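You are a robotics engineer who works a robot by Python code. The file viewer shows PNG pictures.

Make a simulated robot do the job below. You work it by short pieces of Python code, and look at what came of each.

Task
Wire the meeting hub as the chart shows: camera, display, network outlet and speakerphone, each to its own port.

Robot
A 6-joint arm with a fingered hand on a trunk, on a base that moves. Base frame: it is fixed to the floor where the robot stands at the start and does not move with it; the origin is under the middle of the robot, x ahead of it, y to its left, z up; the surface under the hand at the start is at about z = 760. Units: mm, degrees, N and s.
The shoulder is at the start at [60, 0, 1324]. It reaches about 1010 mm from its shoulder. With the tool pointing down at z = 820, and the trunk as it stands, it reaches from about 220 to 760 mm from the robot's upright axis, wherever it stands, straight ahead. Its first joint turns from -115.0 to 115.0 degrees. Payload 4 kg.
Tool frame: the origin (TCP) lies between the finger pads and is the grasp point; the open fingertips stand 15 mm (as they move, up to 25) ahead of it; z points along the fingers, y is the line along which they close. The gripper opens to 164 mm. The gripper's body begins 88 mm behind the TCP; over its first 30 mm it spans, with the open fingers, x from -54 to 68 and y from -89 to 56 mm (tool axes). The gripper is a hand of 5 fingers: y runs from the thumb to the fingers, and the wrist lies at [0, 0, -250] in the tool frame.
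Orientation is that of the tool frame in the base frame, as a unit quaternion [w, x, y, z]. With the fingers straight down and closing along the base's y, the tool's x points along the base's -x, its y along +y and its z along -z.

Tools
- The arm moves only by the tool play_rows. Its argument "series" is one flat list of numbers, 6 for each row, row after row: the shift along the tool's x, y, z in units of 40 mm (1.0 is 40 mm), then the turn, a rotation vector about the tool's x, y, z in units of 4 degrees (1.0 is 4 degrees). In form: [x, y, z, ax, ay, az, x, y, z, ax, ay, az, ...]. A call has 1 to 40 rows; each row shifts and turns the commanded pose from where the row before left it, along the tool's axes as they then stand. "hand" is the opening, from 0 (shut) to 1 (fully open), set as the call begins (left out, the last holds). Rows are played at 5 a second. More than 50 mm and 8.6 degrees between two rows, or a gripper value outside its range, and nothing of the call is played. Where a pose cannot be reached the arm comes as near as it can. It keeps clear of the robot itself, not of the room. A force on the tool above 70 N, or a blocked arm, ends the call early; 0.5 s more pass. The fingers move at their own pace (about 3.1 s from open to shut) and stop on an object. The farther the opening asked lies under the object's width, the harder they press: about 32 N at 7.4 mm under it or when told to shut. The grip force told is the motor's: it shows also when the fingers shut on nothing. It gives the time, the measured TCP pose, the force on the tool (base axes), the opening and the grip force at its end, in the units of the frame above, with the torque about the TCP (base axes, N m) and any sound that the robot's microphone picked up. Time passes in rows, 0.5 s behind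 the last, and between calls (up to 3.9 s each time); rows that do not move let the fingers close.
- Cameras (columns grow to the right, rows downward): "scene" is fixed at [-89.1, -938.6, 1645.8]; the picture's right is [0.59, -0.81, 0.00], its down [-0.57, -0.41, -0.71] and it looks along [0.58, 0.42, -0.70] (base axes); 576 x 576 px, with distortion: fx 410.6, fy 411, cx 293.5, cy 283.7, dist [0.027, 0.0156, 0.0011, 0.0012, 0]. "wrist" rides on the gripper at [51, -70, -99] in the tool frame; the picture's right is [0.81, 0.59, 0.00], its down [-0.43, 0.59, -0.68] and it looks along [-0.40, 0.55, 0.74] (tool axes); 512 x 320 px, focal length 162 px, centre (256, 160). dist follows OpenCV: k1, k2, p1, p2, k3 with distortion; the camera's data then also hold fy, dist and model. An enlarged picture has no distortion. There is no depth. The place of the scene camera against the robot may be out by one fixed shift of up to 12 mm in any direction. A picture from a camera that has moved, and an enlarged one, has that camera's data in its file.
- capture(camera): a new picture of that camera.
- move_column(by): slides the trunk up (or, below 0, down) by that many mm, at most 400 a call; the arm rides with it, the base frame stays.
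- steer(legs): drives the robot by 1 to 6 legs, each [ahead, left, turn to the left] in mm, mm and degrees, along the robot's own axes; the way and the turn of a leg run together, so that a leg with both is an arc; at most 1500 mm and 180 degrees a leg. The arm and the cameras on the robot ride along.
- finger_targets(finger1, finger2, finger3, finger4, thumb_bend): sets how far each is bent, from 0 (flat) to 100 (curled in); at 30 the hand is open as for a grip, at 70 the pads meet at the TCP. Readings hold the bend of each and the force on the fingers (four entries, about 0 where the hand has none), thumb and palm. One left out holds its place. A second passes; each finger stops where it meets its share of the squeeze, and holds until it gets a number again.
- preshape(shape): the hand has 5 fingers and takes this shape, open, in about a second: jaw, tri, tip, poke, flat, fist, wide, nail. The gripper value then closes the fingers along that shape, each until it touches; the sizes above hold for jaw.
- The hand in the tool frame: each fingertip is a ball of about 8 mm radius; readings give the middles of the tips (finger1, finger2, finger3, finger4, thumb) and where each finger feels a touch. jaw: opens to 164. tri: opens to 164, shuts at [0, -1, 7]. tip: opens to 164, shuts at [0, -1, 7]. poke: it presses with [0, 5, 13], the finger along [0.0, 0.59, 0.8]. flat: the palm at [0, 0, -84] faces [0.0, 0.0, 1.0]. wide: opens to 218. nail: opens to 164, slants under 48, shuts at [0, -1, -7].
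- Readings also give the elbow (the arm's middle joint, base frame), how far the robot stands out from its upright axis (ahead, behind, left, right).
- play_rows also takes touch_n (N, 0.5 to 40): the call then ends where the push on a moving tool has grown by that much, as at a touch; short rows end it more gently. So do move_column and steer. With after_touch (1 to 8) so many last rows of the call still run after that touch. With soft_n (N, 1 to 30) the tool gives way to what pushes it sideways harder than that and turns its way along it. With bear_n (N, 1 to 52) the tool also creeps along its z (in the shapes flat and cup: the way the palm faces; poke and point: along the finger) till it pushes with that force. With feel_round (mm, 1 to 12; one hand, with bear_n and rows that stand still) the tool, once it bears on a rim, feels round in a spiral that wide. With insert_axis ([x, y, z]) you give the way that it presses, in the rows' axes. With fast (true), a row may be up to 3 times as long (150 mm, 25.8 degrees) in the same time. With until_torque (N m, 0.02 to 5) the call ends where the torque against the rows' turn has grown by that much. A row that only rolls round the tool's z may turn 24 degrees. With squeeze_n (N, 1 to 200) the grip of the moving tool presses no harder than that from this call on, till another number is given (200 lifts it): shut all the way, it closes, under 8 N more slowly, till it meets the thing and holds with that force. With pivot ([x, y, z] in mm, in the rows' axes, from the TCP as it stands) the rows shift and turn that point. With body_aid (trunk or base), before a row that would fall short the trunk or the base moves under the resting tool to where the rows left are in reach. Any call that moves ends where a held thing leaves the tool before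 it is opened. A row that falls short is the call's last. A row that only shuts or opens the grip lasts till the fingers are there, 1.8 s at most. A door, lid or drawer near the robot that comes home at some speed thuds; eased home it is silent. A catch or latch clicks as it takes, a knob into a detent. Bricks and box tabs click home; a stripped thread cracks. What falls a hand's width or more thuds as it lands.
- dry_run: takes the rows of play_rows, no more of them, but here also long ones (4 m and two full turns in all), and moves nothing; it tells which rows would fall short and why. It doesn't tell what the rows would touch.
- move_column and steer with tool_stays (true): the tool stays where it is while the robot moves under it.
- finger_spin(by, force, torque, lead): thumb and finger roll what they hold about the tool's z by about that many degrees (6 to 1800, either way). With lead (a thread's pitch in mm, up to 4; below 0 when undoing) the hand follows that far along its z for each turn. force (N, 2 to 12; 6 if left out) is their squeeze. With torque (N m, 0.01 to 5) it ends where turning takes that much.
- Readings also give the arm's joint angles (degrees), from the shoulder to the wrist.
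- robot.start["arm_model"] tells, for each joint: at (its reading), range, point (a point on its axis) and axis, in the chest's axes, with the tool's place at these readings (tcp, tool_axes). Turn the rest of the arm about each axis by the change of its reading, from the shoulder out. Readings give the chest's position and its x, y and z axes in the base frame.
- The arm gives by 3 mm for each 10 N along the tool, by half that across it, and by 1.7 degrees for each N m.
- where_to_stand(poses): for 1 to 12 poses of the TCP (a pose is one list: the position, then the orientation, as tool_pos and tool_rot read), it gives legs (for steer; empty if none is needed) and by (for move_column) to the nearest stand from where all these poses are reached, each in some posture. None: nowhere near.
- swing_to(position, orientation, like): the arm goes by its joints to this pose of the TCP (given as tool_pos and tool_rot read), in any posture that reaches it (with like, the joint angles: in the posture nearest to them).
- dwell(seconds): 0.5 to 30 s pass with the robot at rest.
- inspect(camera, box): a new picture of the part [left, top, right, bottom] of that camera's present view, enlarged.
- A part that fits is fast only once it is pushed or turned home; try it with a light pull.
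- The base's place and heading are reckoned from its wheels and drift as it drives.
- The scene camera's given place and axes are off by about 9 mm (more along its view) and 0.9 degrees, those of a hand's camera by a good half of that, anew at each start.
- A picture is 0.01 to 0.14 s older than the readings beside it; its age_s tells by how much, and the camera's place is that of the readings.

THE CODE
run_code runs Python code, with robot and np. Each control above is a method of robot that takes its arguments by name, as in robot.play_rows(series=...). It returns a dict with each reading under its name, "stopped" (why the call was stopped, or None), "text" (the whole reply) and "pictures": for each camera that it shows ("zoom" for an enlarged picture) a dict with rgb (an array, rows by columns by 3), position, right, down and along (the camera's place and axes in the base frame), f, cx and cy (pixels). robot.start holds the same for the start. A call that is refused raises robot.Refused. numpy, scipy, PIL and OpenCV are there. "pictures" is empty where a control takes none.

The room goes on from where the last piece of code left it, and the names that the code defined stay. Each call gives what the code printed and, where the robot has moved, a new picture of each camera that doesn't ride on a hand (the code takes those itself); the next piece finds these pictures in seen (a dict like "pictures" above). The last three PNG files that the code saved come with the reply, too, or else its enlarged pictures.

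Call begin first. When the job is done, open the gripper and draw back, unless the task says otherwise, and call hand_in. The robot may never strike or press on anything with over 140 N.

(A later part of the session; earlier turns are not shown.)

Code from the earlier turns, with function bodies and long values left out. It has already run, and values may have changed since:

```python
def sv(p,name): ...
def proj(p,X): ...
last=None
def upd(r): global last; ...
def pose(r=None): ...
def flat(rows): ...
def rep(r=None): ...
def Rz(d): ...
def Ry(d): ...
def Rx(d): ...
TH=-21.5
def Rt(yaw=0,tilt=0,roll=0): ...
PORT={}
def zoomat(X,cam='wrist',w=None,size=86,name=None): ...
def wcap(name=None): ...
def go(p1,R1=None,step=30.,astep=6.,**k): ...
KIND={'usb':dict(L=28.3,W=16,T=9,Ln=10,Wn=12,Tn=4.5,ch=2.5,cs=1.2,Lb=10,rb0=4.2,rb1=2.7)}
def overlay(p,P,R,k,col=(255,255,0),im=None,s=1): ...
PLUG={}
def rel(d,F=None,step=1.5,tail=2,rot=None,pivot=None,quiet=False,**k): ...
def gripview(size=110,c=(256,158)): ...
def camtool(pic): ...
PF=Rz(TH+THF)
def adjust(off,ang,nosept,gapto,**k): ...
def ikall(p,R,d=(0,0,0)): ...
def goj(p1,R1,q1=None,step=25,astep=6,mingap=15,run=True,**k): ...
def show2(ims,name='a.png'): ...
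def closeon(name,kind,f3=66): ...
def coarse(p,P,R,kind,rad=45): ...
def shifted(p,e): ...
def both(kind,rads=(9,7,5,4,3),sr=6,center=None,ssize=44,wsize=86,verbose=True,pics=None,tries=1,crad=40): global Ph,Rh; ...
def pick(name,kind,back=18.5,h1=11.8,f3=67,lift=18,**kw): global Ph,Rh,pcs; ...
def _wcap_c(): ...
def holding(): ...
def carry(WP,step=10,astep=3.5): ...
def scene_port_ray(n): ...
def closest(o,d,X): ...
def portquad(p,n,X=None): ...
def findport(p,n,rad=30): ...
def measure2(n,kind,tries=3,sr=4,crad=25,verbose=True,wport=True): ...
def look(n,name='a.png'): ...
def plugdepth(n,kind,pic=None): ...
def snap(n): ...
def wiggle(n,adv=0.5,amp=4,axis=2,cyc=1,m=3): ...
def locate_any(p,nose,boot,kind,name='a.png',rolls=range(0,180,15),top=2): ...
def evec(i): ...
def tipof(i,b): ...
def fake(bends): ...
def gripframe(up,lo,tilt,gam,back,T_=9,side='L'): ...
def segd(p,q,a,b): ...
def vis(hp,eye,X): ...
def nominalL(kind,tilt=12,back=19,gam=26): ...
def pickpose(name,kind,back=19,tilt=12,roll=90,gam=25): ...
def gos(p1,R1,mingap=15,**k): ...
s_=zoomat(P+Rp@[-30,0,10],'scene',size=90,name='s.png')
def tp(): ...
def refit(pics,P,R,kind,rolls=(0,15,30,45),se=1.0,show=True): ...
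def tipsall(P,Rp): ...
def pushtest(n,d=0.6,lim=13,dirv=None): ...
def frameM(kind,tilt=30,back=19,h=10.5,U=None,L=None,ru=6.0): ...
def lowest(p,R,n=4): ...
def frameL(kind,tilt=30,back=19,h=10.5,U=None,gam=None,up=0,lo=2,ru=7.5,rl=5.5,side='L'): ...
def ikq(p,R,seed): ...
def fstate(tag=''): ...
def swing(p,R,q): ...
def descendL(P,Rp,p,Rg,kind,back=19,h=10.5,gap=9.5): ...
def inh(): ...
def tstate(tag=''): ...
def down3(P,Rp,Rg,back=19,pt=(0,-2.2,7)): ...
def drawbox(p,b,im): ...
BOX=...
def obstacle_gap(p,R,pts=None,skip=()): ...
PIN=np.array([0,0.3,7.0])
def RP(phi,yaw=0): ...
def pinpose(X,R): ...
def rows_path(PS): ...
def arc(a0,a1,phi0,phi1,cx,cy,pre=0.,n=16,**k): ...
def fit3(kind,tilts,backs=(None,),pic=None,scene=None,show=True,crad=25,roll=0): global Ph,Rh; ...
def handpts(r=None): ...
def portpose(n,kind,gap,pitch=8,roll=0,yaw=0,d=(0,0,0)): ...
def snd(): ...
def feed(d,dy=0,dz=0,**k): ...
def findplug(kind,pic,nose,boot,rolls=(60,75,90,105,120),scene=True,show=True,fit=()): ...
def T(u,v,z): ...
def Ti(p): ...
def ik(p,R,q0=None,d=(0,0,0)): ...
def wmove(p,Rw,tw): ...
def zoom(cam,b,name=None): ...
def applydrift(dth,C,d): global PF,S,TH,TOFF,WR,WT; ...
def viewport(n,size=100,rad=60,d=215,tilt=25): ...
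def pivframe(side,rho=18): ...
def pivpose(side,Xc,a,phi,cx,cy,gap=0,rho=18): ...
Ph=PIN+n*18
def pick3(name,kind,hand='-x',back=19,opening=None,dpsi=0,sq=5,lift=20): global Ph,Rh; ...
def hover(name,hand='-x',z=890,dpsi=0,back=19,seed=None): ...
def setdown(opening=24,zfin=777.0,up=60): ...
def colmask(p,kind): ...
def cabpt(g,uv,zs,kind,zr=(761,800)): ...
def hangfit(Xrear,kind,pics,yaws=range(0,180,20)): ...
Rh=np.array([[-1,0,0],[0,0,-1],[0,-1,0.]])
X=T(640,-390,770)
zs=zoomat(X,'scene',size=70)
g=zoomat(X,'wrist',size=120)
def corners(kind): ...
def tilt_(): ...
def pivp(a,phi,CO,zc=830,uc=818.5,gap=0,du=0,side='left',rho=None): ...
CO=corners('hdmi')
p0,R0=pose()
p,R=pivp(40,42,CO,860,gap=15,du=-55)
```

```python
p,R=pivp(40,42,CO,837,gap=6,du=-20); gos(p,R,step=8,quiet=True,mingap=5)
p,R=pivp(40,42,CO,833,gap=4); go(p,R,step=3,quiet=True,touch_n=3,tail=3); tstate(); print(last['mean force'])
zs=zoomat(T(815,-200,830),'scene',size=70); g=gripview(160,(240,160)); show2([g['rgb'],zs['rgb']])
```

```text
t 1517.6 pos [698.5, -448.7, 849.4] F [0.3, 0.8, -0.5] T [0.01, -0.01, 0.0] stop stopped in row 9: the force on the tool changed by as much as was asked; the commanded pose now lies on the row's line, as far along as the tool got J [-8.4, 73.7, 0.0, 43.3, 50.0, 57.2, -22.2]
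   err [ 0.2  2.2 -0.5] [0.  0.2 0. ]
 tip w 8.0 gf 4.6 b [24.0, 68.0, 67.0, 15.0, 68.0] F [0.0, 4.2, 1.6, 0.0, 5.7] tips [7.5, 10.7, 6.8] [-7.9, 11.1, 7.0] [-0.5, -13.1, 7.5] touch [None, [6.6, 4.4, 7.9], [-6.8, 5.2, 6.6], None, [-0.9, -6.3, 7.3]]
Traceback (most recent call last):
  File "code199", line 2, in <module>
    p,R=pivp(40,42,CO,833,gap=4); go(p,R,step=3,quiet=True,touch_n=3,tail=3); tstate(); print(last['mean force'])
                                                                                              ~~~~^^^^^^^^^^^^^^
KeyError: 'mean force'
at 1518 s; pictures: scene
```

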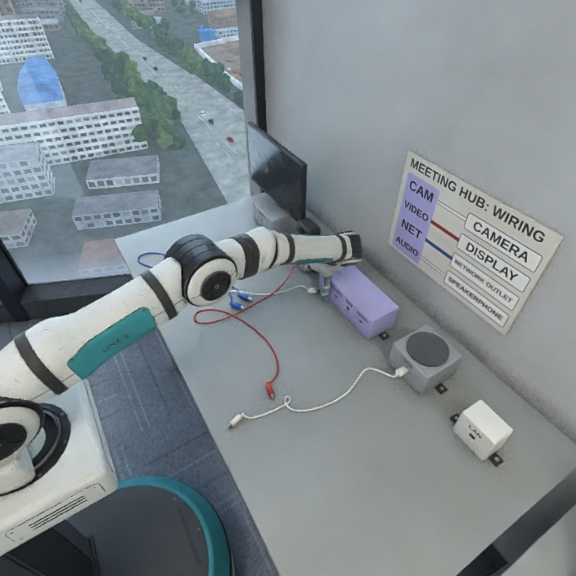

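```python
zs=zoomat(T(815,-200,830),'scene',size=70); g=gripview(200,(230,165))
im=g['rgb'].copy(); drawbox(g,BOX['hub'],im); t,Rt_=camtool(g); im=overlay(g,t+Rt_@Ph,Rt_@Rh,KIND['hdmi'],im=im); show2([im,zs['rgb']]); print(Ti(t+Rt_@(Ph+Rh@[9,0,0])))
```

```text
[ 817.8 -181.   828.2]
at 1518 s; pictures: a.png
```

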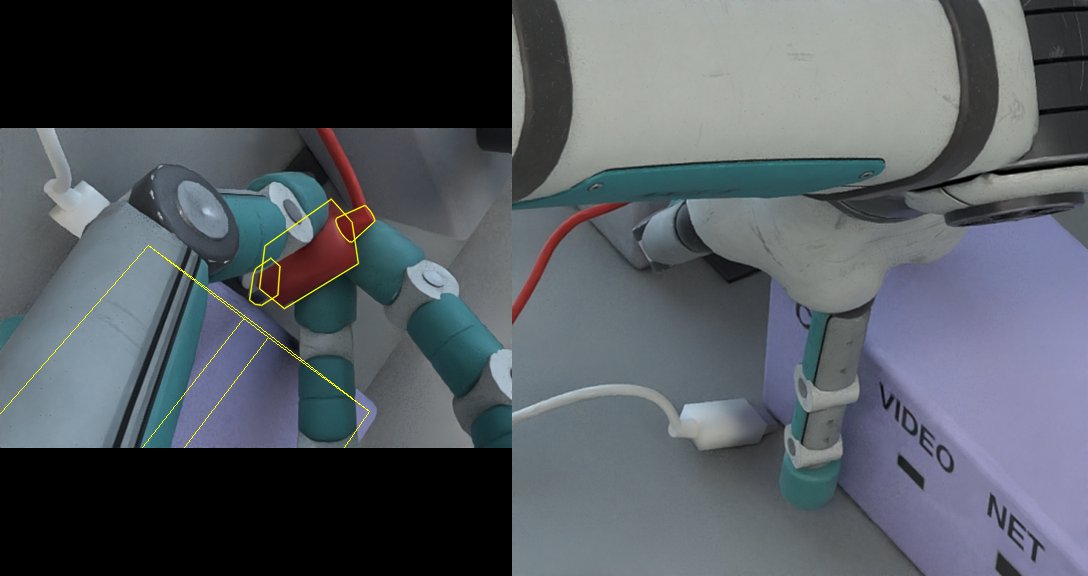

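```python
def pivrun(keys,CO,n=(8,12),**k):
    PS=[pose(),pivp(*keys[0][:2],CO,keys[0][2],**k)]
    d=np.linalg.norm(PS[1][0]-PS[0][0]); m=int(np.ceil(d/1.5)); PS=[(PS[0][0]+(PS[1][0]-PS[0][0])*s,PS[1][1] if s>0 else PS[0][1]) for s in np.linspace(0,1,m+1)]
    for (A,B),m in zip(zip(keys,keys[1:]),n):
        for s in np.linspace(0,1,m+1)[1:]:
            a,phi,zc=np.array(A)+(np.array(B)-A)*s; PS.append(pivp(a,phi,CO,zc,**k))
    rows=rows_path(PS)+[[0]*6]*3; t=robot.dry_run(series=flat(rows))['text']
    if not t.startswith('every row'): raise RuntimeError(t)
    upd(robot.play_rows(series=flat(rows),touch_n=7)); rep(); tstate()
pivrun([(40,42,833),(58,42,831),(58,10,824)],CO,n=(8,14))
fit3('hdmi',(35,48,60),(18,),pic=gripview(100,(255,148)))
```

```text
t 1523.7 pos [691.5, -454.5, 849.4] F [1.21, 1.99, 0.29] T [0.01, -0.04, 0.01] stop None J [-18.0, 65.5, 0.0, 50.5, 6.8, 45.7, 12.6]
 tip w 9.2 gf 5.1 b [24.0, 68.0, 67.0, 15.0, 68.0] F [0.0, 2.5, 3.0, 0.0, 4.4] tips [6.6, 9.9, 5.3] [-7.1, 10.9, 6.7] [-0.2, -10.8, 6.4] touch [None, [5.7, 4.6, 6.3], [-6.8, 5.1, 7.1], None, [0.7, -6.2, 6.5]]
[(56, 63), (55, 57), (22, 42)] tilt 55.0 ny -0.2 zt [-0.03, -1.0, -0.03] pinch in plug [-19.7   1.5   0. ] Ph [-10.1   0.2  24. ]
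at 1524 s; pictures: scene, a.png
```

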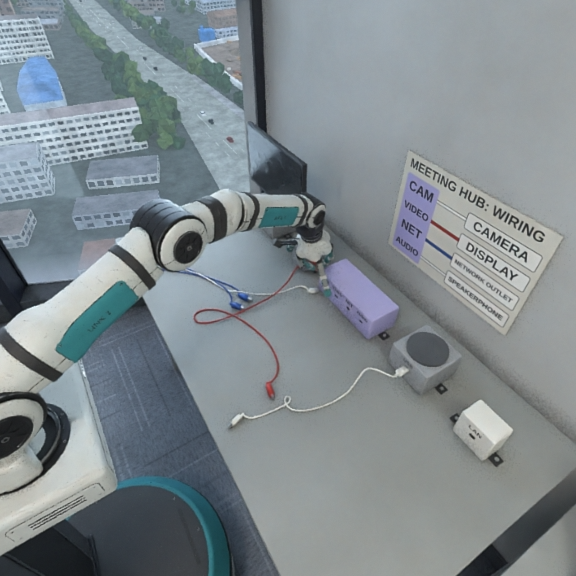

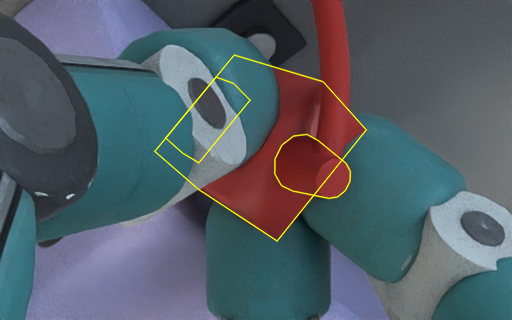

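```python
CO=corners('hdmi'); print(CO)
p,R=pose(); Xp=Ti(p+R@PIN); print(Xp, Ti(pivp(63,10,CO,821)[0]+pivp(63,10,CO,821)[1]@PIN))
pivrun([(63,10,820),(70,-14,818)],CO,n=(12,))
rel([0,5,0],PF,step=2,quiet=True,tail=3)
g=gripview(100,(255,148)); fit3('hdmi',(70,80,90),(19,),pic=g,show=False); zs=zoomat(T(815,-175,835),'scene',size=50); show2([fit3.im,zs['rgb']])
```

```text
[(np.float64(28.686426477140206), np.float64(4.574220674634416)), (np.float64(26.686426477140206), np.float64(5.574220674634416)), (np.float64(19.686426477140206), np.float64(9.074220674634418))]
[ 812.1 -168.2  842.9] [ 812.  -173.1  843.6]
t 1527.7 pos [686.8, -456.2, 847.6] F [0.88, 0.86, 0.72] T [0.02, 0.03, 0.04] stop None J [-26.1, 69.9, 0.0, 44.3, -27.5, 54.8, 42.4]
 tip w 8.9 gf 4.3 b [24.0, 70.0, 68.0, 15.0, 68.0] F [0.0, 2.5, 2.5, 0.1, 4.0] tips [6.2, 8.2, 5.4] [-8.8, 8.9, 6.3] [-0.3, -10.0, 6.3] touch [None, [6.1, 4.5, 7.0], [-8.5, 4.0, 7.8], None, [-0.2, -8.4, 5.0]]
[(48, 65), (25, 46), (18, 29)] tilt 91.3 ny -0.3 zt [0.04, -1.0, -0.01] pinch in plug [-17.3   1.4  -0. ] Ph [ 1.8 -0.4 24.3]
at 1529 s; pictures: scene, a.png
```

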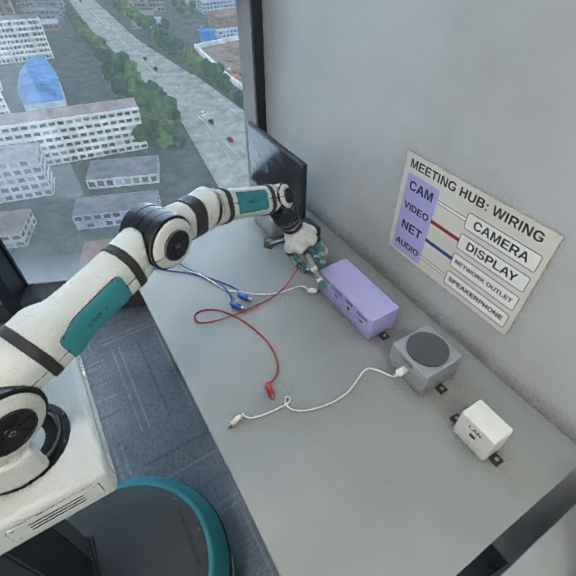

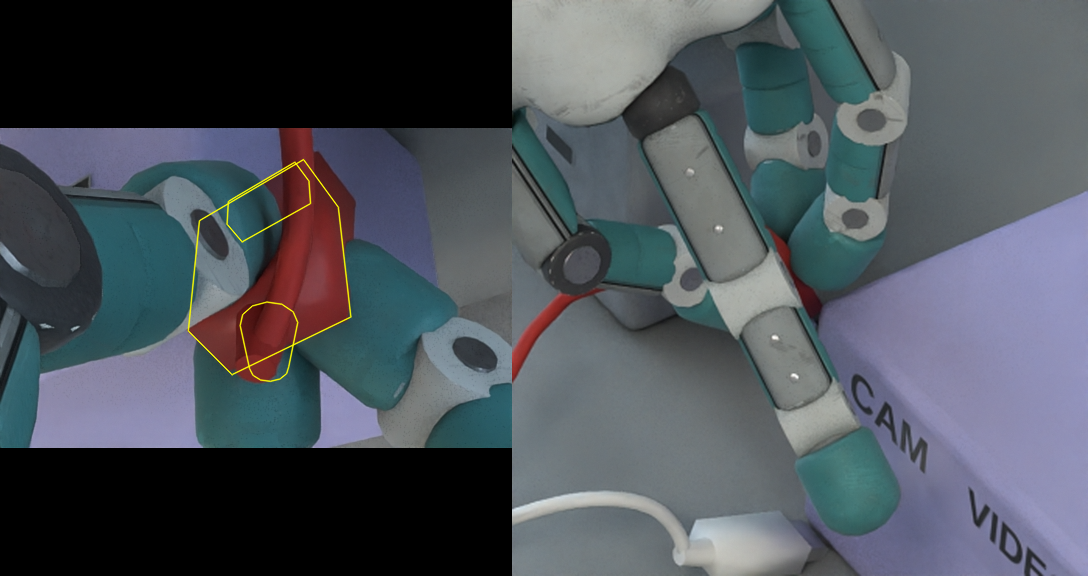

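```python
print(KIND, PIN, Ph, Rh)
g=gripview(100,(252,152))
sv(g['rgb'],'a.png')
tstate()
t,Rt_=camtool(g)
s_=zoomat(t+Rt_@Ph,'scene',size=70)
sv(s_['rgb'],'b.png')
```

```text
{'usb': {'L': 28.2, 'W': 16, 'T': 9, 'Ln': 9, 'Wn': 12.1, 'Tn': 4.5, 'ch': 2, 'cs': 1, 'Lb': 9, 'rb0': 4.2, 'rb1': 2.7}, 'rj': {'L': 28.2, 'W': 14, 'T': 12.1, 'Ln': 12.9, 'Wn': 12, 'Tn': 7.9, 'ch': 2, 'cs': 1, 'Lb': 9, 'rb0': 4.2, 'rb1': 2.7}, 'hdmi': {'L': 28.1, 'W': 21.1, 'T': 11, 'Ln': 9, 'Wn': 14.1, 'Tn': 4.5, 'ch': 2, 'cs': 1, 'Lb': 9, 'rb0': 4.2, 'rb1': 2.7}} [0.  0.3 7. ] [ 1.8 -0.4 24.3] [[ 0. -1.  0.]
 [-0. -0. -1.]
 [ 1.  0. -0.]]
Traceback (most recent call last):
  File "code205", line 4, in <module>
    sv(g['rgb'],'a.png')
    ~~^^^^^^^^^^^^^^^^^^
  File "code1", line 6, in sv
    Image.fromarray(np.asarray(p['rgb']).astype(np.uint8)).save(name)
                               ~^^^^^^^
IndexError: only integers, slices (`:`), ellipsis (`...`), numpy.newaxis (`None`) and integer or boolean arrays are valid indices
at 1529 s; pictures: 1502_zoom.png
```

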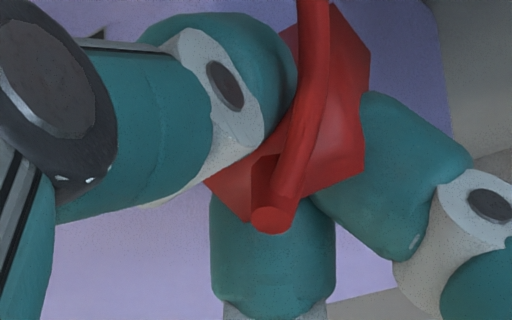

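```python
g=gripview(100,(252,152))
fit3('hdmi',(95,105,115,125),(15,19),pic=g)
tstate()
t,Rt_=camtool(g)
s_=zoomat(t+Rt_@Ph,'scene',size=70)
sv(s_,'b.png')
```

```text
[(69, 74), (68, 77), (67, 78), (51, 70)] tilt 97.7 ny 1.9 zt [0.0, -1.0, 0.03] pinch in plug [-18.7   1.9   0. ] Ph [ 4.4  0.3 25.3]
 tip w 9.5 gf 4.8 b [24.0, 70.0, 68.0, 15.0, 68.0] F [0.1, 2.5, 1.7, 0.0, 3.8] tips [6.4, 8.4, 4.9] [-7.7, 8.3, 6.1] [-0.3, -10.0, 6.3] touch [None, [6.9, 4.0, 7.4], [-7.1, 4.4, 6.2], None, [-0.3, -6.6, 6.2]]
at 1529 s; pictures: a.png, b.png
```

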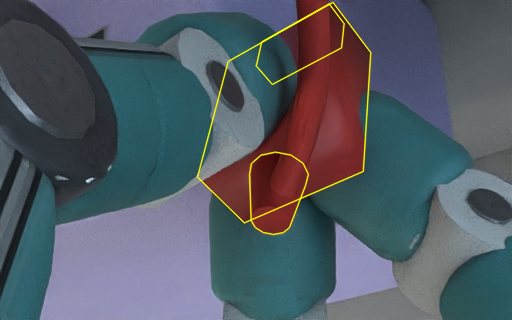

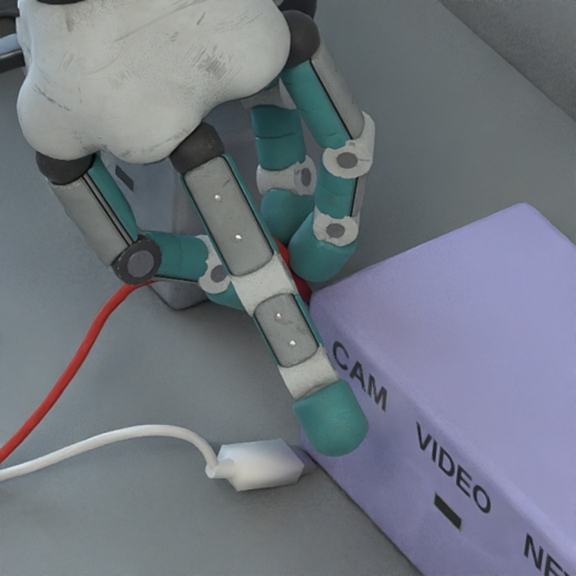

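```python
if Rh[1,2]>0: Rh=Rh@Rx(180)
print(Rh.round(2),Ph)
for gap,d in ((90,(0,0,50)),(14,(0,0,0)),(-9,(0,0,0))):
    p,R=portpose('VIDEO','hdmi',gap,pitch=7.5,d=d)
    print(gap,Ti(p).round(),ikq(p,R,last['joint angles']),obstacle_gap(p,R,handpts()))
    print(ikall(p,R))
```

```text
[[ 0.1 -1.   0. ]
 [ 0.   0.  -1. ]
 [ 1.   0.1  0. ]] [ 4.4  0.3 25.3]
90 [ 687. -273.  860.] [ -18.8   57.     0.   116.2 -168.7   77.9   -0.5] (51.8, 'palm90', 'table')
[[-19.0, 57.0, 0.0, 116.0, -169.0, 78.0, -1.0, 0], [-19.0, 57.0, 0.0, 116.0, 11.0, -78.0, 179.0, 0]]
14 [ 763. -274.  810.] [ -15.8   68.1    0.    98.1 -171.4   70.8   -1.3] (1.8, 'palm90', 'table')
[[-16.0, 68.0, 0.0, 98.0, -171.0, 71.0, -1.0, 0], [-16.0, 68.0, 0.0, 98.0, 9.0, -71.0, 179.0, 0]]
-9 [ 786. -274.  810.] [ -15.1   69.3    0.    93.8 -172.    67.8   -1.5] (-0.4, 'f1tip', 'hub')
[[-15.0, 69.0, 0.0, 94.0, -172.0, 68.0, -2.0, 0], [-15.0, 69.0, 0.0, 94.0, 8.0, -68.0, 178.0, 0]]
at 1529 s; pictures: none, as the robot has not moved
```

```python
p0,R0=pose()
for d in ([-10,8,5],[-40,15,20],[-90,10,30]):
    print(d,obstacle_gap(p0+Rz(TH)@np.array(d,float),R0,handpts()))
print(obstacle_gap(p0,R0,handpts()))
for vb in (-80,-100,-120,-140):
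    dd=Rz(TH)@np.array([0,vb,0.])
    for n,gap in (('VIDEO',14),('VIDEO',-9)):
        p,R=portpose(n,'hdmi',gap,pitch=7.5)
        print(vb,gap,ikall(p-dd,R)[0])
```

```text
[-10, 8, 5] (16.4, 'f3tip', 'hub')
[-40, 15, 20] (32.5, 'f2pip', 'camhead')
[-90, 10, 30] (74.6, 'f1tip', 'table')
(6.3, 'f3tip', 'hub')
-80 14 [-25.0, 70.0, 0.0, 93.0, -162.0, 68.0, -5.0, 0]
-80 -9 [-24.0, 71.0, 0.0, 88.0, -162.0, 65.0, -5.0, 0]
-100 14 [-27.0, 70.0, 0.0, 91.0, -159.0, 67.0, -6.0, 0]
-100 -9 [-26.0, 72.0, 0.0, 87.0, -160.0, 64.0, -6.0, 0]
-120 14 [-29.0, 71.0, 0.0, 89.0, -157.0, 66.0, -7.0, 0]
-120 -9 [-27.0, 72.0, 0.0, 85.0, -158.0, 63.0, -8.0, 0]
-140 14 [-31.0, 72.0, 0.0, 87.0, -155.0, 65.0, -8.0, 0]
-140 -9 [-29.0, 73.0, 0.0, 82.0, -155.0, 62.0, -9.0, 0]
at 1529 s; pictures: none, as the robot has not moved
```

```python
rel(Rz(TH)@np.array([-10,8,5.]),step=3,quiet=True,tail=0)
rel(Rz(TH)@np.array([-80,2,15.]),step=8,tail=2)
tstate()
print(Ti(pose()[0]))
sv(wcap(),'a.png')
```

```text
t 1533.2 pos [608.3, -410.5, 868.6] F [-0.06, -0.12, 0.12] T [0.03, -0.02, -0.02] stop None J [-30.7, 53.4, 0.0, 72.4, -32.7, 46.8, 54.2]
 tip w 8.3 gf 5.0 b [24.0, 69.0, 68.0, 15.0, 68.0] F [0.1, 2.2, 2.3, 0.0, 3.1] tips [7.2, 9.4, 6.8] [-6.5, 10.0, 6.6] [-0.3, -10.0, 6.3] touch [None, [3.7, 5.7, 5.4], [-5.1, 5.5, 5.9], None, [-0.4, -7.1, 6.8]]
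[ 716.4 -159.   868.6]
at 1533 s; pictures: scene, a.png
```

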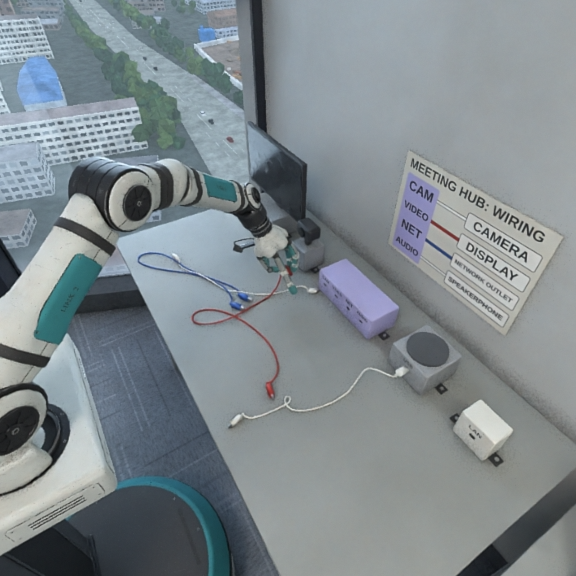

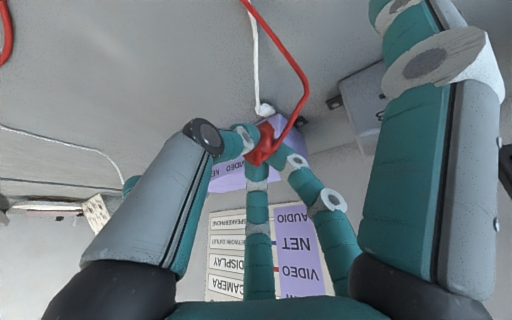

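```python
p0,R0=pose(); print(obstacle_gap(p0+[0,0,-45],R0,handpts()))
rel(Rz(TH)@np.array([-10,-20,-45.]),step=8,tail=1,quiet=True)
for sq in (8,12,16,20):
    upd(robot.play_rows(series=[0]*6*4,hand=0,squeeze_n=sq)); tstate(sq)
g=gripview(100,(252,152))
fit3('hdmi',(92,98,104),(19,),pic=g)
```

```text
(20.0, 'f1tip', 'table')
8 tip w 8.3 gf 7.6 b [27.0, 69.0, 69.0, 21.0, 68.0] F [0.0, 4.4, 4.3, 0.0, 6.3] tips [6.3, 7.9, 6.1] [-7.2, 8.5, 6.2] [-0.2, -8.9, 5.9] touch [None, [4.2, 5.9, 6.1], [-5.5, 6.4, 5.9], None, [-0.4, -6.5, 5.9]]
12 tip w 7.5 gf 12.1 b [27.0, 69.0, 69.0, 21.0, 68.0] F [0.1, 7.2, 6.9, 0.1, 10.3] tips [6.5, 7.9, 6.3] [-7.2, 8.5, 6.2] [-0.3, -9.0, 4.7] touch [None, [3.7, 6.1, 5.9], [-4.5, 6.0, 5.9], None, [0.7, -6.7, 4.8]]
16 tip w 6.9 gf 16.0 b [27.0, 69.0, 69.0, 21.0, 69.0] F [0.0, 9.8, 9.3, 0.0, 14.2] tips [5.9, 8.9, 6.5] [-7.2, 8.5, 6.2] [0.5, -8.0, 4.8] touch [None, [4.2, 6.2, 5.9], [-5.1, 6.2, 5.7], None, [0.2, -5.8, 4.9]]
20 tip w 7.0 gf 20.1 b [27.0, 69.0, 69.0, 21.0, 68.0] F [0.1, 12.0, 11.9, 0.0, 17.7] tips [5.4, 7.5, 5.7] [-5.8, 8.8, 6.0] [0.5, -8.0, 4.8] touch [None, [4.0, 6.1, 6.3], [-4.4, 5.4, 6.2], None, [-0.4, -7.0, 5.3]]
[(63, 89), (42, 55), (41, 61)] tilt 98.4 ny -1.6 zt [-0.02, -1.0, -0.02] pinch in plug [-17.4   2.7  -0. ] Ph [ 5.3  0.1 23.8]
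at 1539 s; pictures: scene, a.png
```

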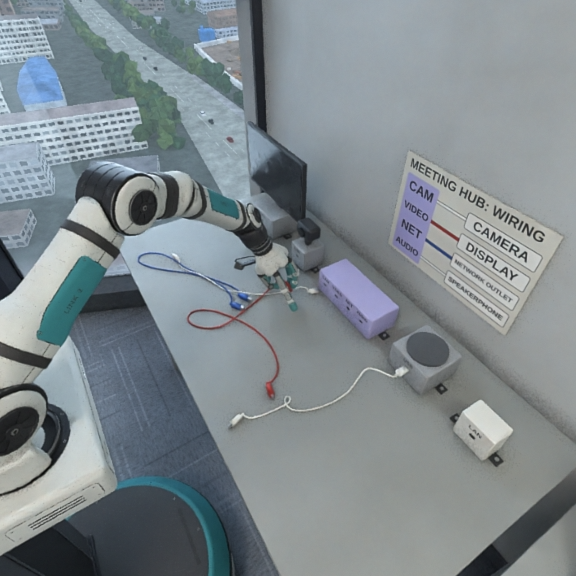

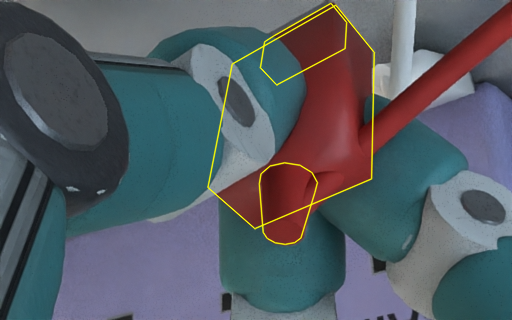

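```python
rel([0,0,50.],step=10,tail=0,quiet=True)
r=robot.steer(legs=[[0,-100,0]]); upd(r); print(r['text'][:1200])
print(Ti(pose()[0]))
```

```text
time_s: 1542.0
tool_pos: [553.8, -518.7, 873.9]
tool_rot: [0.225, 0.818, 0.53, 0.008]
ft_force: [-0.5, 0.4, -0.2]
wrist_torque: [0.02, 0.0, 0.0]
grip_width: 7.0
gripper_force: 19.7
shape: tip
bend: [27.0, 69.0, 69.0, 21.0, 68.0]
finger forces: [0.0, 12.4, 12.0, 0.1, 17.9, 0.1]
fingertips: [[89.0, -28.6, 4.9], [5.4, 7.5, 5.7], [-5.8, 8.8, 6.0], [-93.5, -30.7, 3.7], [0.5, -8.0, 4.8]]
touch: [-, [4.4, 5.6, 6.5], [-4.7, 6.1, 6.0], -, [0.0, -7.0, 4.5]]
joint angles: [-29.6, 50.0, 0.0, 77.9, -33.7, 44.6, 54.8]
elbow: [147.5, -477.4, 1318.0]
trunk travel left (down, up): [-649.0, 341.0]
robot x, y, heading: [-199.5, -495.3, -21.7]
stands out: [746.0, 331.0, 379.0, 308.0]
chest position: [-197.5, -494.5, 1121.9]
chest axes: [[0.9291, -0.3698, -0.0019], [0.3698, 0.9291, -0.0018], [0.0024, 0.0009, 1.0]]
[ 705.4 -279.6  873.9]
at 1542 s; pictures: scene
```

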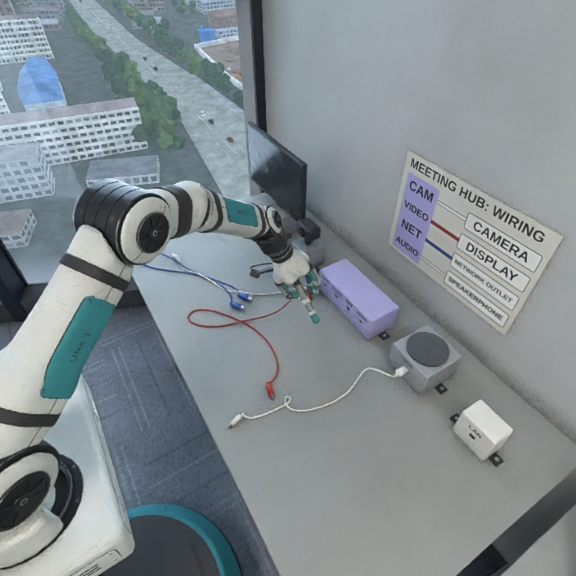

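```python
if Rh[1,2]>0: Rh=Rh@Rx(180)
for gap,d in ((90,(0,0,50)),(14,(0,0,0)),(-9,(0,0,0))):
    p,R=portpose('VIDEO','hdmi',gap,pitch=7.5,d=d)
    print(gap,Ti(p).round(),ikq(p,R,[-27,70,0,91,-159,67,-6]),obstacle_gap(p,R,handpts()),np.degrees(np.arcsin(-R[2,2])))
p,R=portpose('VIDEO','hdmi',90,pitch=7.5,d=(0,0,50))
q1=ikq(p,R,[-27,70,0,91,-159,67,-6])
goj(p,R,q1=q1,run=False)
```

```text
90 [ 688. -273.  861.] [ -30.5   56.7    0.   109.7 -156.6   68.6   -3.3] (58.4, 'palm90', 'table') 8.836780242709208
14 [ 764. -273.  811.] [ -26.2   68.3    0.    91.9 -160.2   62.4   -4.6] (8.4, 'palm90', 'table') 8.836780242709208
-9 [ 787. -273.  811.] [ -25.1   69.8    0.    87.4 -160.9   59.5   -5.3] (-5.8, 'f1tip', 'hub') 8.836780242709208
goj to [ -30.   57.    0.  110. -157.   69.   -3.] rows 31 gap (23.9, 'f1tip', 'table')
at 1542 s; pictures: none, as the robot has not moved
```

```python
rel([0,0,20.],step=10,tail=0,quiet=True)
p,R=portpose('VIDEO','hdmi',90,pitch=7.5,d=(0,0,70))
goj(p,R,q1=ikq(p,R,[-27,70,0,91,-159,67,-6]))
tstate()
sv(wcap(),'a.png')
```

```text
goj to [ -30.   54.    0.  111. -156.   67.   -4.] rows 31 gap (45.4, 'f1tip', 'table')
t 1549.5 pos [540.0, -503.9, 880.1] F [0.1, 0.24, 0.02] T [0.02, 0.01, -0.01] stop None J [-30.5, 53.3, 0.0, 111.8, -156.4, 67.4, -3.8]
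   err [-0.4  2.  -0.6]
 tip w 7.0 gf 19.6 b [27.0, 69.0, 69.0, 21.0, 68.0] F [0.0, 13.3, 12.8, 0.0, 17.9] tips [5.4, 7.5, 5.7] [-5.8, 8.8, 6.0] [0.5, -8.0, 4.8] touch [None, [4.3, 6.2, 5.4], [-4.1, 5.7, 5.8], None, [1.0, -6.4, 5.3]]
at 1550 s; pictures: scene, a.png
```

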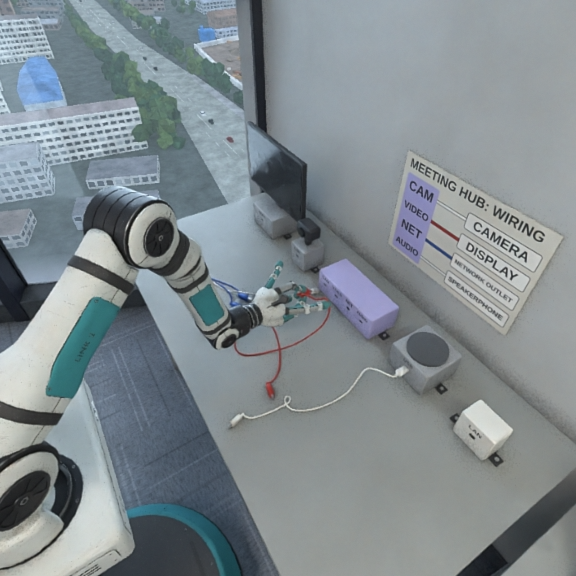

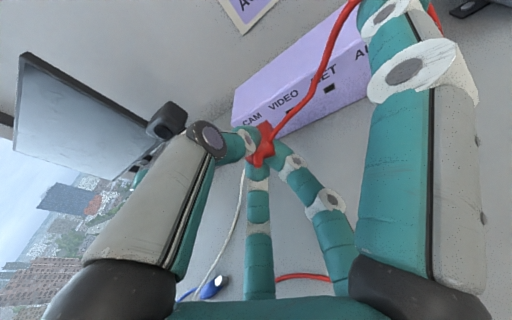

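```python
p,R=portpose('VIDEO','hdmi',45,pitch=7.5,d=(0,0,15)); gos(p,R,mingap=8,step=12,quiet=True)
p,R=portpose('VIDEO','hdmi',12,pitch=7.5); gos(p,R,mingap=4,step=5,touch_n=5)
off,ang,npt=measure2('VIDEO','hdmi',tries=4,sr=3,crad=15)
```

```text
t 1553.2 pos [611.9, -535.5, 810.2] F [0.5, -0.6, 0.6] T [0.04, -0.01, -0.03] stop None J [-25.9, 67.8, 0.0, 92.4, -160.5, 62.4, -4.4]
   err [-0.9 -0.7 -0.5] [ 0.   0.2 -0.1]
fit (154, 128) ypr [0.2 6.7 1. ] change [ 1.  -0.9  0.4] touch in plug [array([-19.2,  -1.8,  -4.8]), array([-20.4,   6.3,  -5. ]), array([-21. ,   1.9,   6.8])] tool z in plug [99. 14. -4.] ff [0.0, 13.4, 12.8, 0.0, 17.9, 0.1]
nose-port [-11.8   0.8   0.6] resid [0.24, 0.24] | kin [-11.9   0.7  -0.9] | roll,pitch,yaw [1.  6.7 0.4]
at 1553 s; pictures: scene, a.png
```

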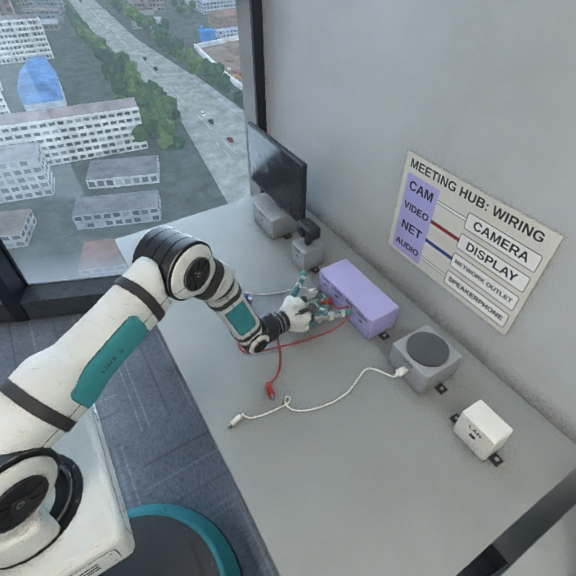

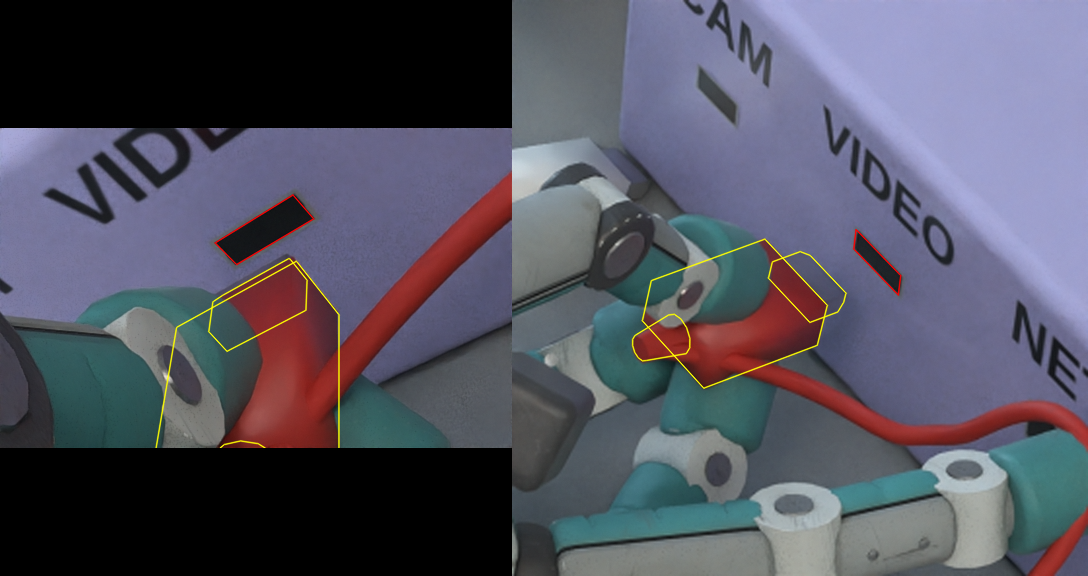

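```python
adjust(off,ang-[0,6,0],npt,2.5,touch_n=5)
off,ang,npt=measure2('VIDEO','hdmi',tries=4,sr=3,crad=15,wport=False)
tstate()
```

```text
t 1555.0 pos [620.1, -540.0, 810.6] F [0.25, 0.06, -0.43] T [0.0, 0.0, 0.01] stop None J [-25.8, 68.8, 0.0, 90.3, -159.9, 62.0, -5.6]
fit (152, 128) ypr [-0.3  5.4  0.3] change [ 0.  -0.6  0.1] touch in plug [array([-18.6,  -0.4,  -6.6]), array([-19.2,   7.2,  -6.1]), array([-18.8,   3. ,   5.6])] tool z in plug [99. 14. -5.] ff [0.1, 13.4, 12.9, 0.0, 17.9, 0.0]
nose-port [-2.3  0.7  0.6] resid [0.04] | kin [-4.3 -1.7  1. ] | roll,pitch,yaw [ 0.3  5.4 -0.1]
 tip w 7.0 gf 20.0 b [27.0, 69.0, 69.0, 21.0, 68.0] F [0.1, 13.4, 12.9, 0.0, 17.9] tips [5.4, 7.5, 5.7] [-5.8, 8.8, 6.0] [0.5, -8.0, 4.8] touch [None, [3.4, 6.5, 5.5], [-4.2, 6.0, 5.9], None, [0.0, -5.7, 5.1]]
at 1555 s; pictures: scene, a.png
```

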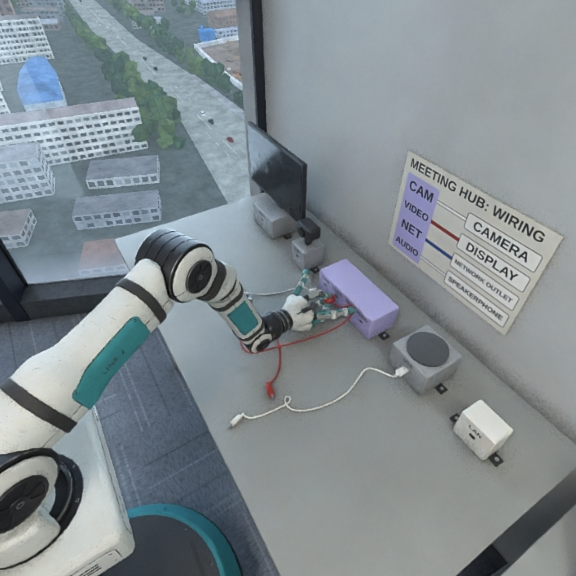

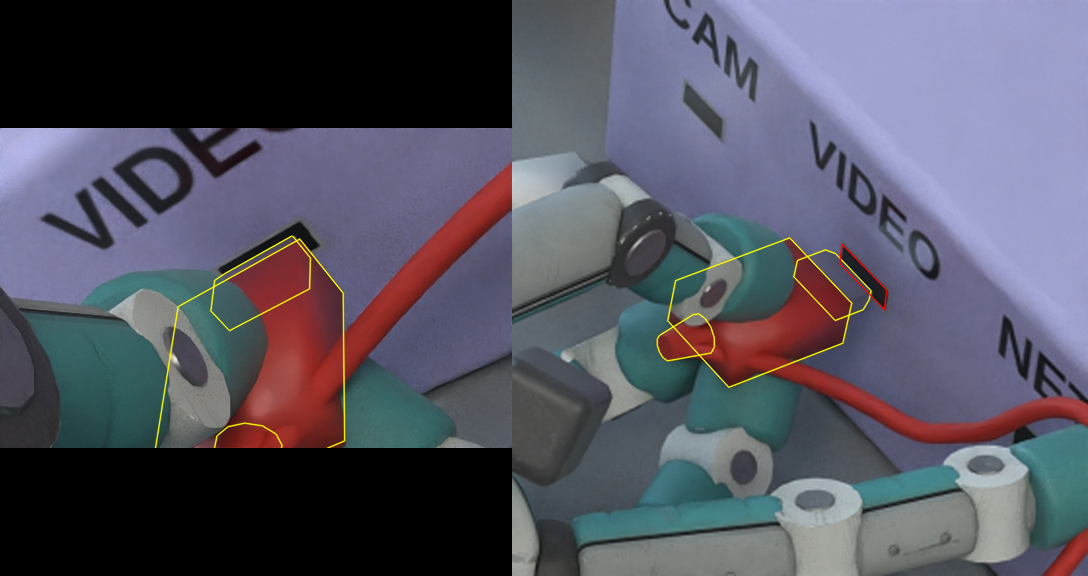

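```python
feed.p0=pose()[0]
feed(0.5,0,-1.0)
for i in range(7):
    F=feed(1)
    if np.linalg.norm(F)>6 or snd(): break
```

```text
pos [-0.2  1.3 -2.1] F [ 0.   0.2 -0.2] Tq [0.0, 0.0, 0.01] ff [0.0, 13.3, 12.9, 0.0, 17.9, 0.0] th [0.5, -8.0, 4.8] []
pos [-0.1  0.2 -2.2] F [-0.  -0.1  0.1] Tq [0.03, 0.03, 0.02] ff [0.1, 13.4, 12.9, 0.1, 17.9, 0.0] th [0.5, -8.0, 4.8] []
pos [ 0.1  1.1 -2.7] F [-0.4  0.4 -0.4] Tq [0.01, 0.0, 0.0] ff [0.1, 13.4, 12.9, 0.0, 17.9, 0.1] th [0.5, -8.0, 4.8] []
pos [ 2.5  0.9 -1.7] F [-0.  -0.1 -0.1] Tq [-0.02, 0.03, 0.01] ff [0.1, 13.5, 12.9, 0.0, 17.9, 0.0] th [0.5, -8.0, 4.8] []
pos [ 4.   1.2 -2.9] F [ 0.1 -0.1 -0. ] Tq [-0.01, -0.01, -0.02] ff [0.0, 13.9, 13.0, 0.0, 17.5, 0.0] th [0.5, -8.0, 4.8] []
pos [ 4.4  1.7 -1.8] F [-1.5  0.4 -1.5] Tq [-0.02, 0.06, 0.02] ff [0.0, 14.2, 13.5, 0.0, 17.3, 0.0] th [0.5, -8.0, 4.8] []
pos [ 3.5  1.1 -3.3] F [-1.5 -0.5 -0.8] Tq [0.04, -0.01, -0.05] ff [0.0, 13.9, 13.2, 0.0, 17.9, 0.0] th [0.5, -8.0, 4.8] []
pos [ 5.5  2.  -3.1] F [-2.5  0.1 -0.5] Tq [-0.02, 0.01, -0.06] ff [0.0, 14.2, 13.5, 0.0, 18.1, 0.0] th [0.5, -8.0, 4.8] []
at 1567 s; pictures: scene
```

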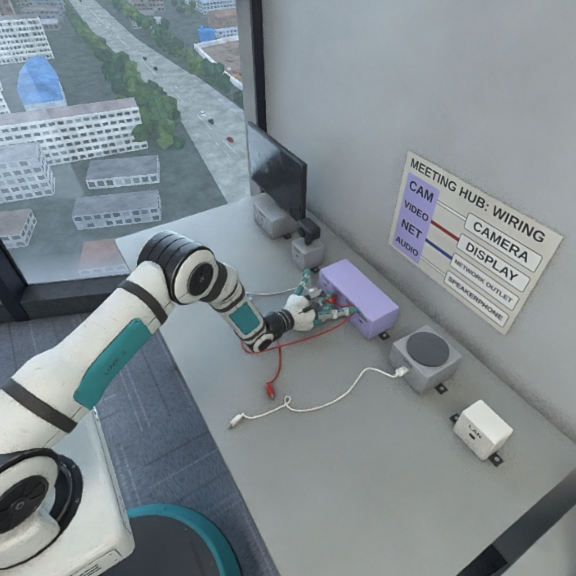

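```python
def look2(n,wsize=100,ssize=40):
    w=wcap(); c=proj(w,PORT[n]-PF[:,0]*10)
    g=gripview(wsize,(int(round(c[0])),int(round(c[1]))))
    s_=zoomat(PORT[n]-PF[:,0]*12,'scene',size=ssize)
    show2([g['rgb'],s_['rgb']])
for i in range(2):
    F=feed(1)
    if np.linalg.norm(F)>8 or snd(): break
look2('VIDEO')
```

```text
pos [ 4.9  1.6 -1.9] F [-3.6  0.1 -1.2] Tq [-0.01, 0.07, -0.01] ff [0.0, 14.6, 13.7, 0.0, 18.2, 0.0] th [0.5, -8.0, 4.8] []
pos [ 5.3  1.9 -2.2] F [-4.3 -0.1  0. ] Tq [-0.01, -0.02, -0.04] ff [0.0, 14.3, 13.7, 0.0, 18.8, 0.0] th [0.5, -8.0, 4.8] []
at 1570 s; pictures: scene, a.png
```

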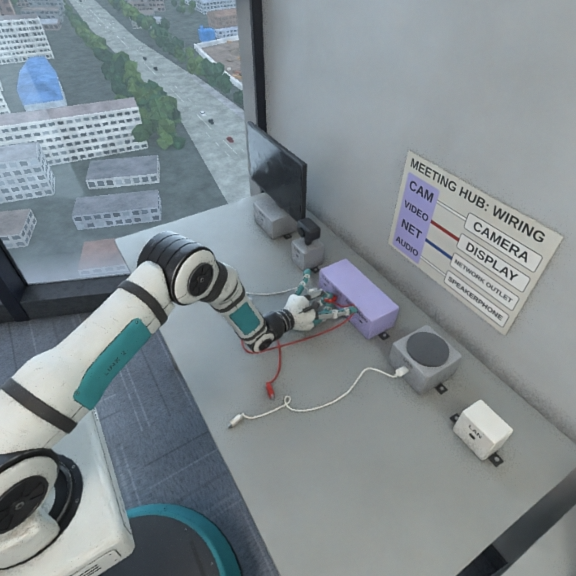

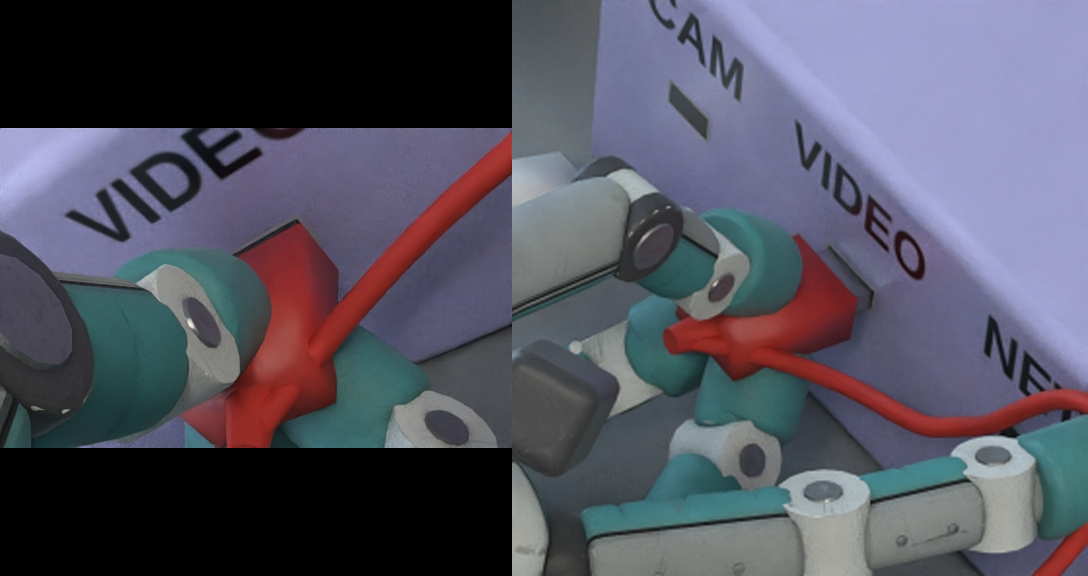

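```python
for i in range(8):
    F=feed(1)
    if np.linalg.norm(F)>11 or snd(): break
look2('VIDEO'); tstate()
```

```text
pos [ 6.3  1.2 -4.5] F [-6.1 -0.   0.2] Tq [-0.03, -0.0, -0.01] ff [0.1, 14.4, 14.0, 0.0, 19.6, 0.0] th [0.0, -6.4, 4.9] []
pos [ 6.6  1.1 -4.2] F [-6.3  0.4 -0.2] Tq [-0.02, -0.01, -0.01] ff [0.2, 14.7, 14.3, 0.0, 19.2, 0.1] th [0.0, -6.4, 4.9] []
pos [ 7.9  2.4 -4.6] F [-7.4 -0.   0.9] Tq [-0.01, -0.01, -0.06] ff [0.5, 14.6, 14.2, 0.1, 20.0, 0.1] th [0.0, -6.4, 4.9] []
pos [ 8.4  2.1 -5. ] F [-9.3  1.   1. ] Tq [0.0, -0.06, -0.13] ff [1.3, 15.1, 14.6, 0.1, 20.9, 0.1] th [0.0, -6.4, 4.9] []
pos [ 7.5  2.6 -3.4] F [-10.2   0.6   0.6] Tq [-0.01, -0.04, -0.18] ff [1.5, 14.9, 14.7, 0.1, 20.7, 0.0] th [0.0, -6.4, 4.9] []
pos [ 8.7  2.5 -4.9] F [-11.8   0.9   1.4] Tq [-0.04, -0.1, -0.21] ff [2.4, 15.5, 14.8, 0.0, 21.6, 0.0] th [0.0, -6.4, 4.9] []
 tip w 7.2 gf 20.1 b [26.0, 69.0, 69.0, 21.0, 68.0] F [2.4, 15.5, 14.8, 0.0, 21.6] tips [5.1, 8.7, 6.3] [-6.1, 9.7, 5.8] [0.0, -6.4, 4.9] touch [[92.5, -33.6, 10.7], [3.9, 6.2, 5.8], [-4.4, 5.8, 5.9], None, [0.1, -5.8, 5.7]]
at 1579 s; pictures: scene, a.png
```

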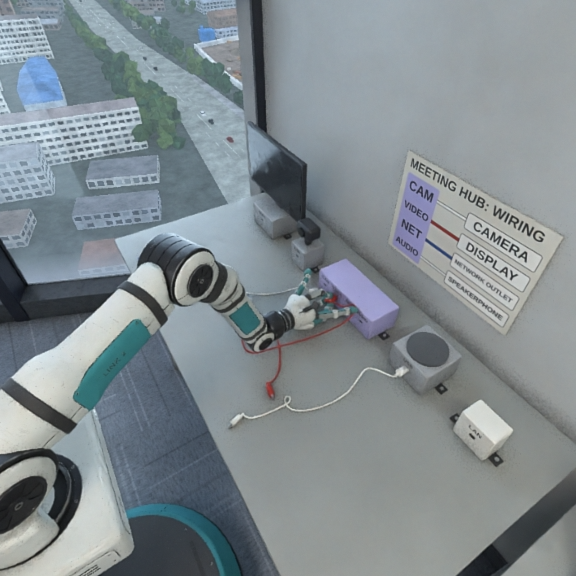

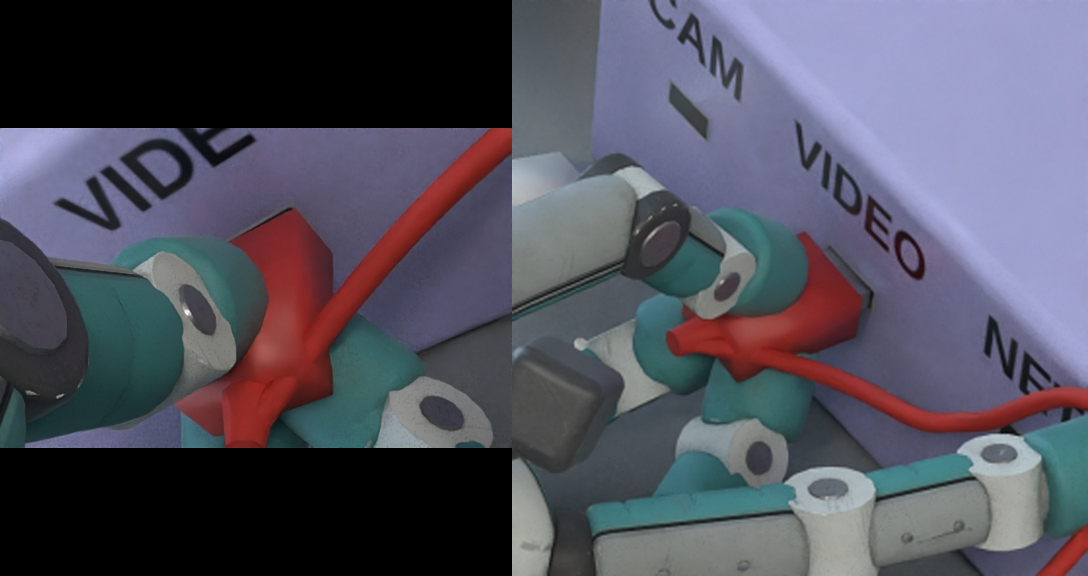

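```python
off,ang,npt=measure2('VIDEO','hdmi',tries=4,sr=3,crad=15,wport=False)
```

```text
fit (139, 96) ypr [-2.1  4.4  3.1] change [ 3.2 -0.7 -1.4] touch in plug [array([  1.8, -86.4,  40.1]), array([-19.9,  -2.3,  -3.6]), array([-21.1,   5.9,  -3.7]), array([-19.8,   2.2,   8.1])] tool z in plug [98. 16. -7.] ff [2.4, 15.5, 14.8, 0.0, 21.6, 0.0]
nose-port [ 3.1 -1.5  1.2] resid [0.02] | kin [ 8.1  0.2 -3.2] | roll,pitch,yaw [ 3.2  4.3 -2. ]
at 1579 s; pictures: a.png
```

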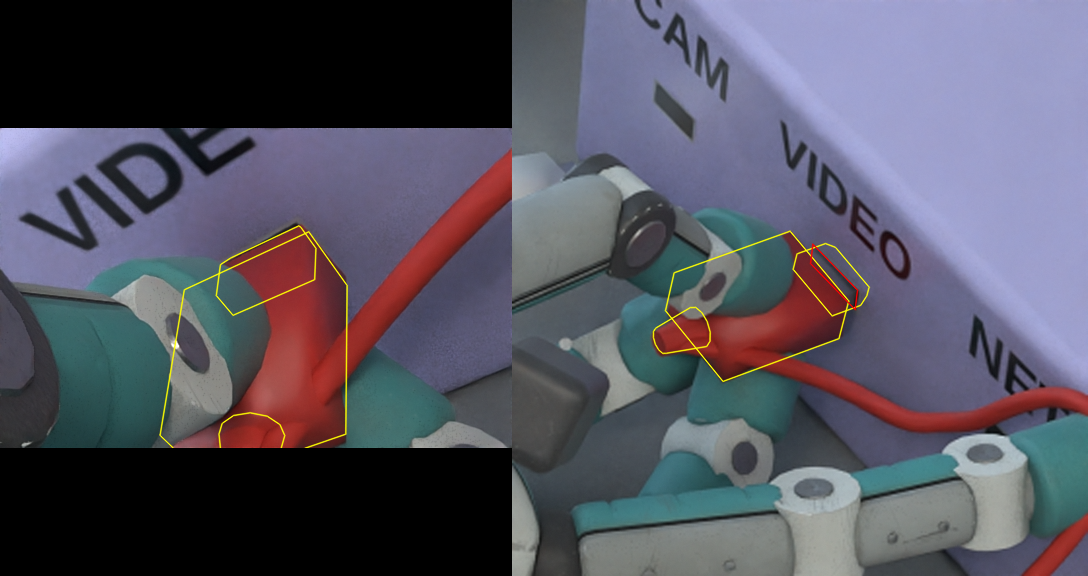

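```python
print(obstacle_gap(*pose(),handpts(),skip=('hub',)),np.degrees(np.arcsin(-pose()[1][2,2])))
for i in range(5):
    F=feed(1,0,-0.25)
    if np.linalg.norm(F)>16.5 or snd(): break
look2('VIDEO'); tstate()
```

```text
(1.8, 'palm90', 'table') 7.9187272008393155
pos [ 9.   2.8 -4.8] F [-13.1   0.3   0.5] Tq [-0.05, -0.09, -0.28] ff [2.8, 15.7, 14.8, 0.1, 21.6, 0.1] th [0.0, -6.4, 4.9] []
pos [ 9.5  3.5 -4.8] F [-14.7   1.    0.7] Tq [-0.06, -0.09, -0.41] ff [3.7, 15.9, 14.9, 0.1, 21.5, 0.1] th [0.0, -6.4, 4.9] []
pos [ 9.6  3.5 -4.8] F [-14.8   0.8   0.7] Tq [-0.03, -0.16, -0.4] ff [4.4, 16.0, 15.2, 0.0, 21.7, 0.1] th [0.0, -6.4, 4.9] []
pos [ 9.6  3.  -4.5] F [-18.1   0.9   0.5] Tq [-0.03, -0.15, -0.52] ff [5.4, 16.3, 15.4, 0.0, 21.9, 0.0] th [-0.4, -6.8, 3.8] []
 tip w 7.3 gf 19.9 b [26.0, 69.0, 69.0, 21.0, 68.0] F [5.4, 16.3, 15.4, 0.0, 21.9] tips [4.9, 8.6, 5.9] [-6.1, 9.7, 5.8] [-0.4, -6.8, 3.8] touch [[95.0, -33.9, 9.6], [3.6, 7.3, 5.6], [-4.2, 6.8, 5.5], None, [0.1, -5.3, 5.1]]
at 1585 s; pictures: scene, a.png
```

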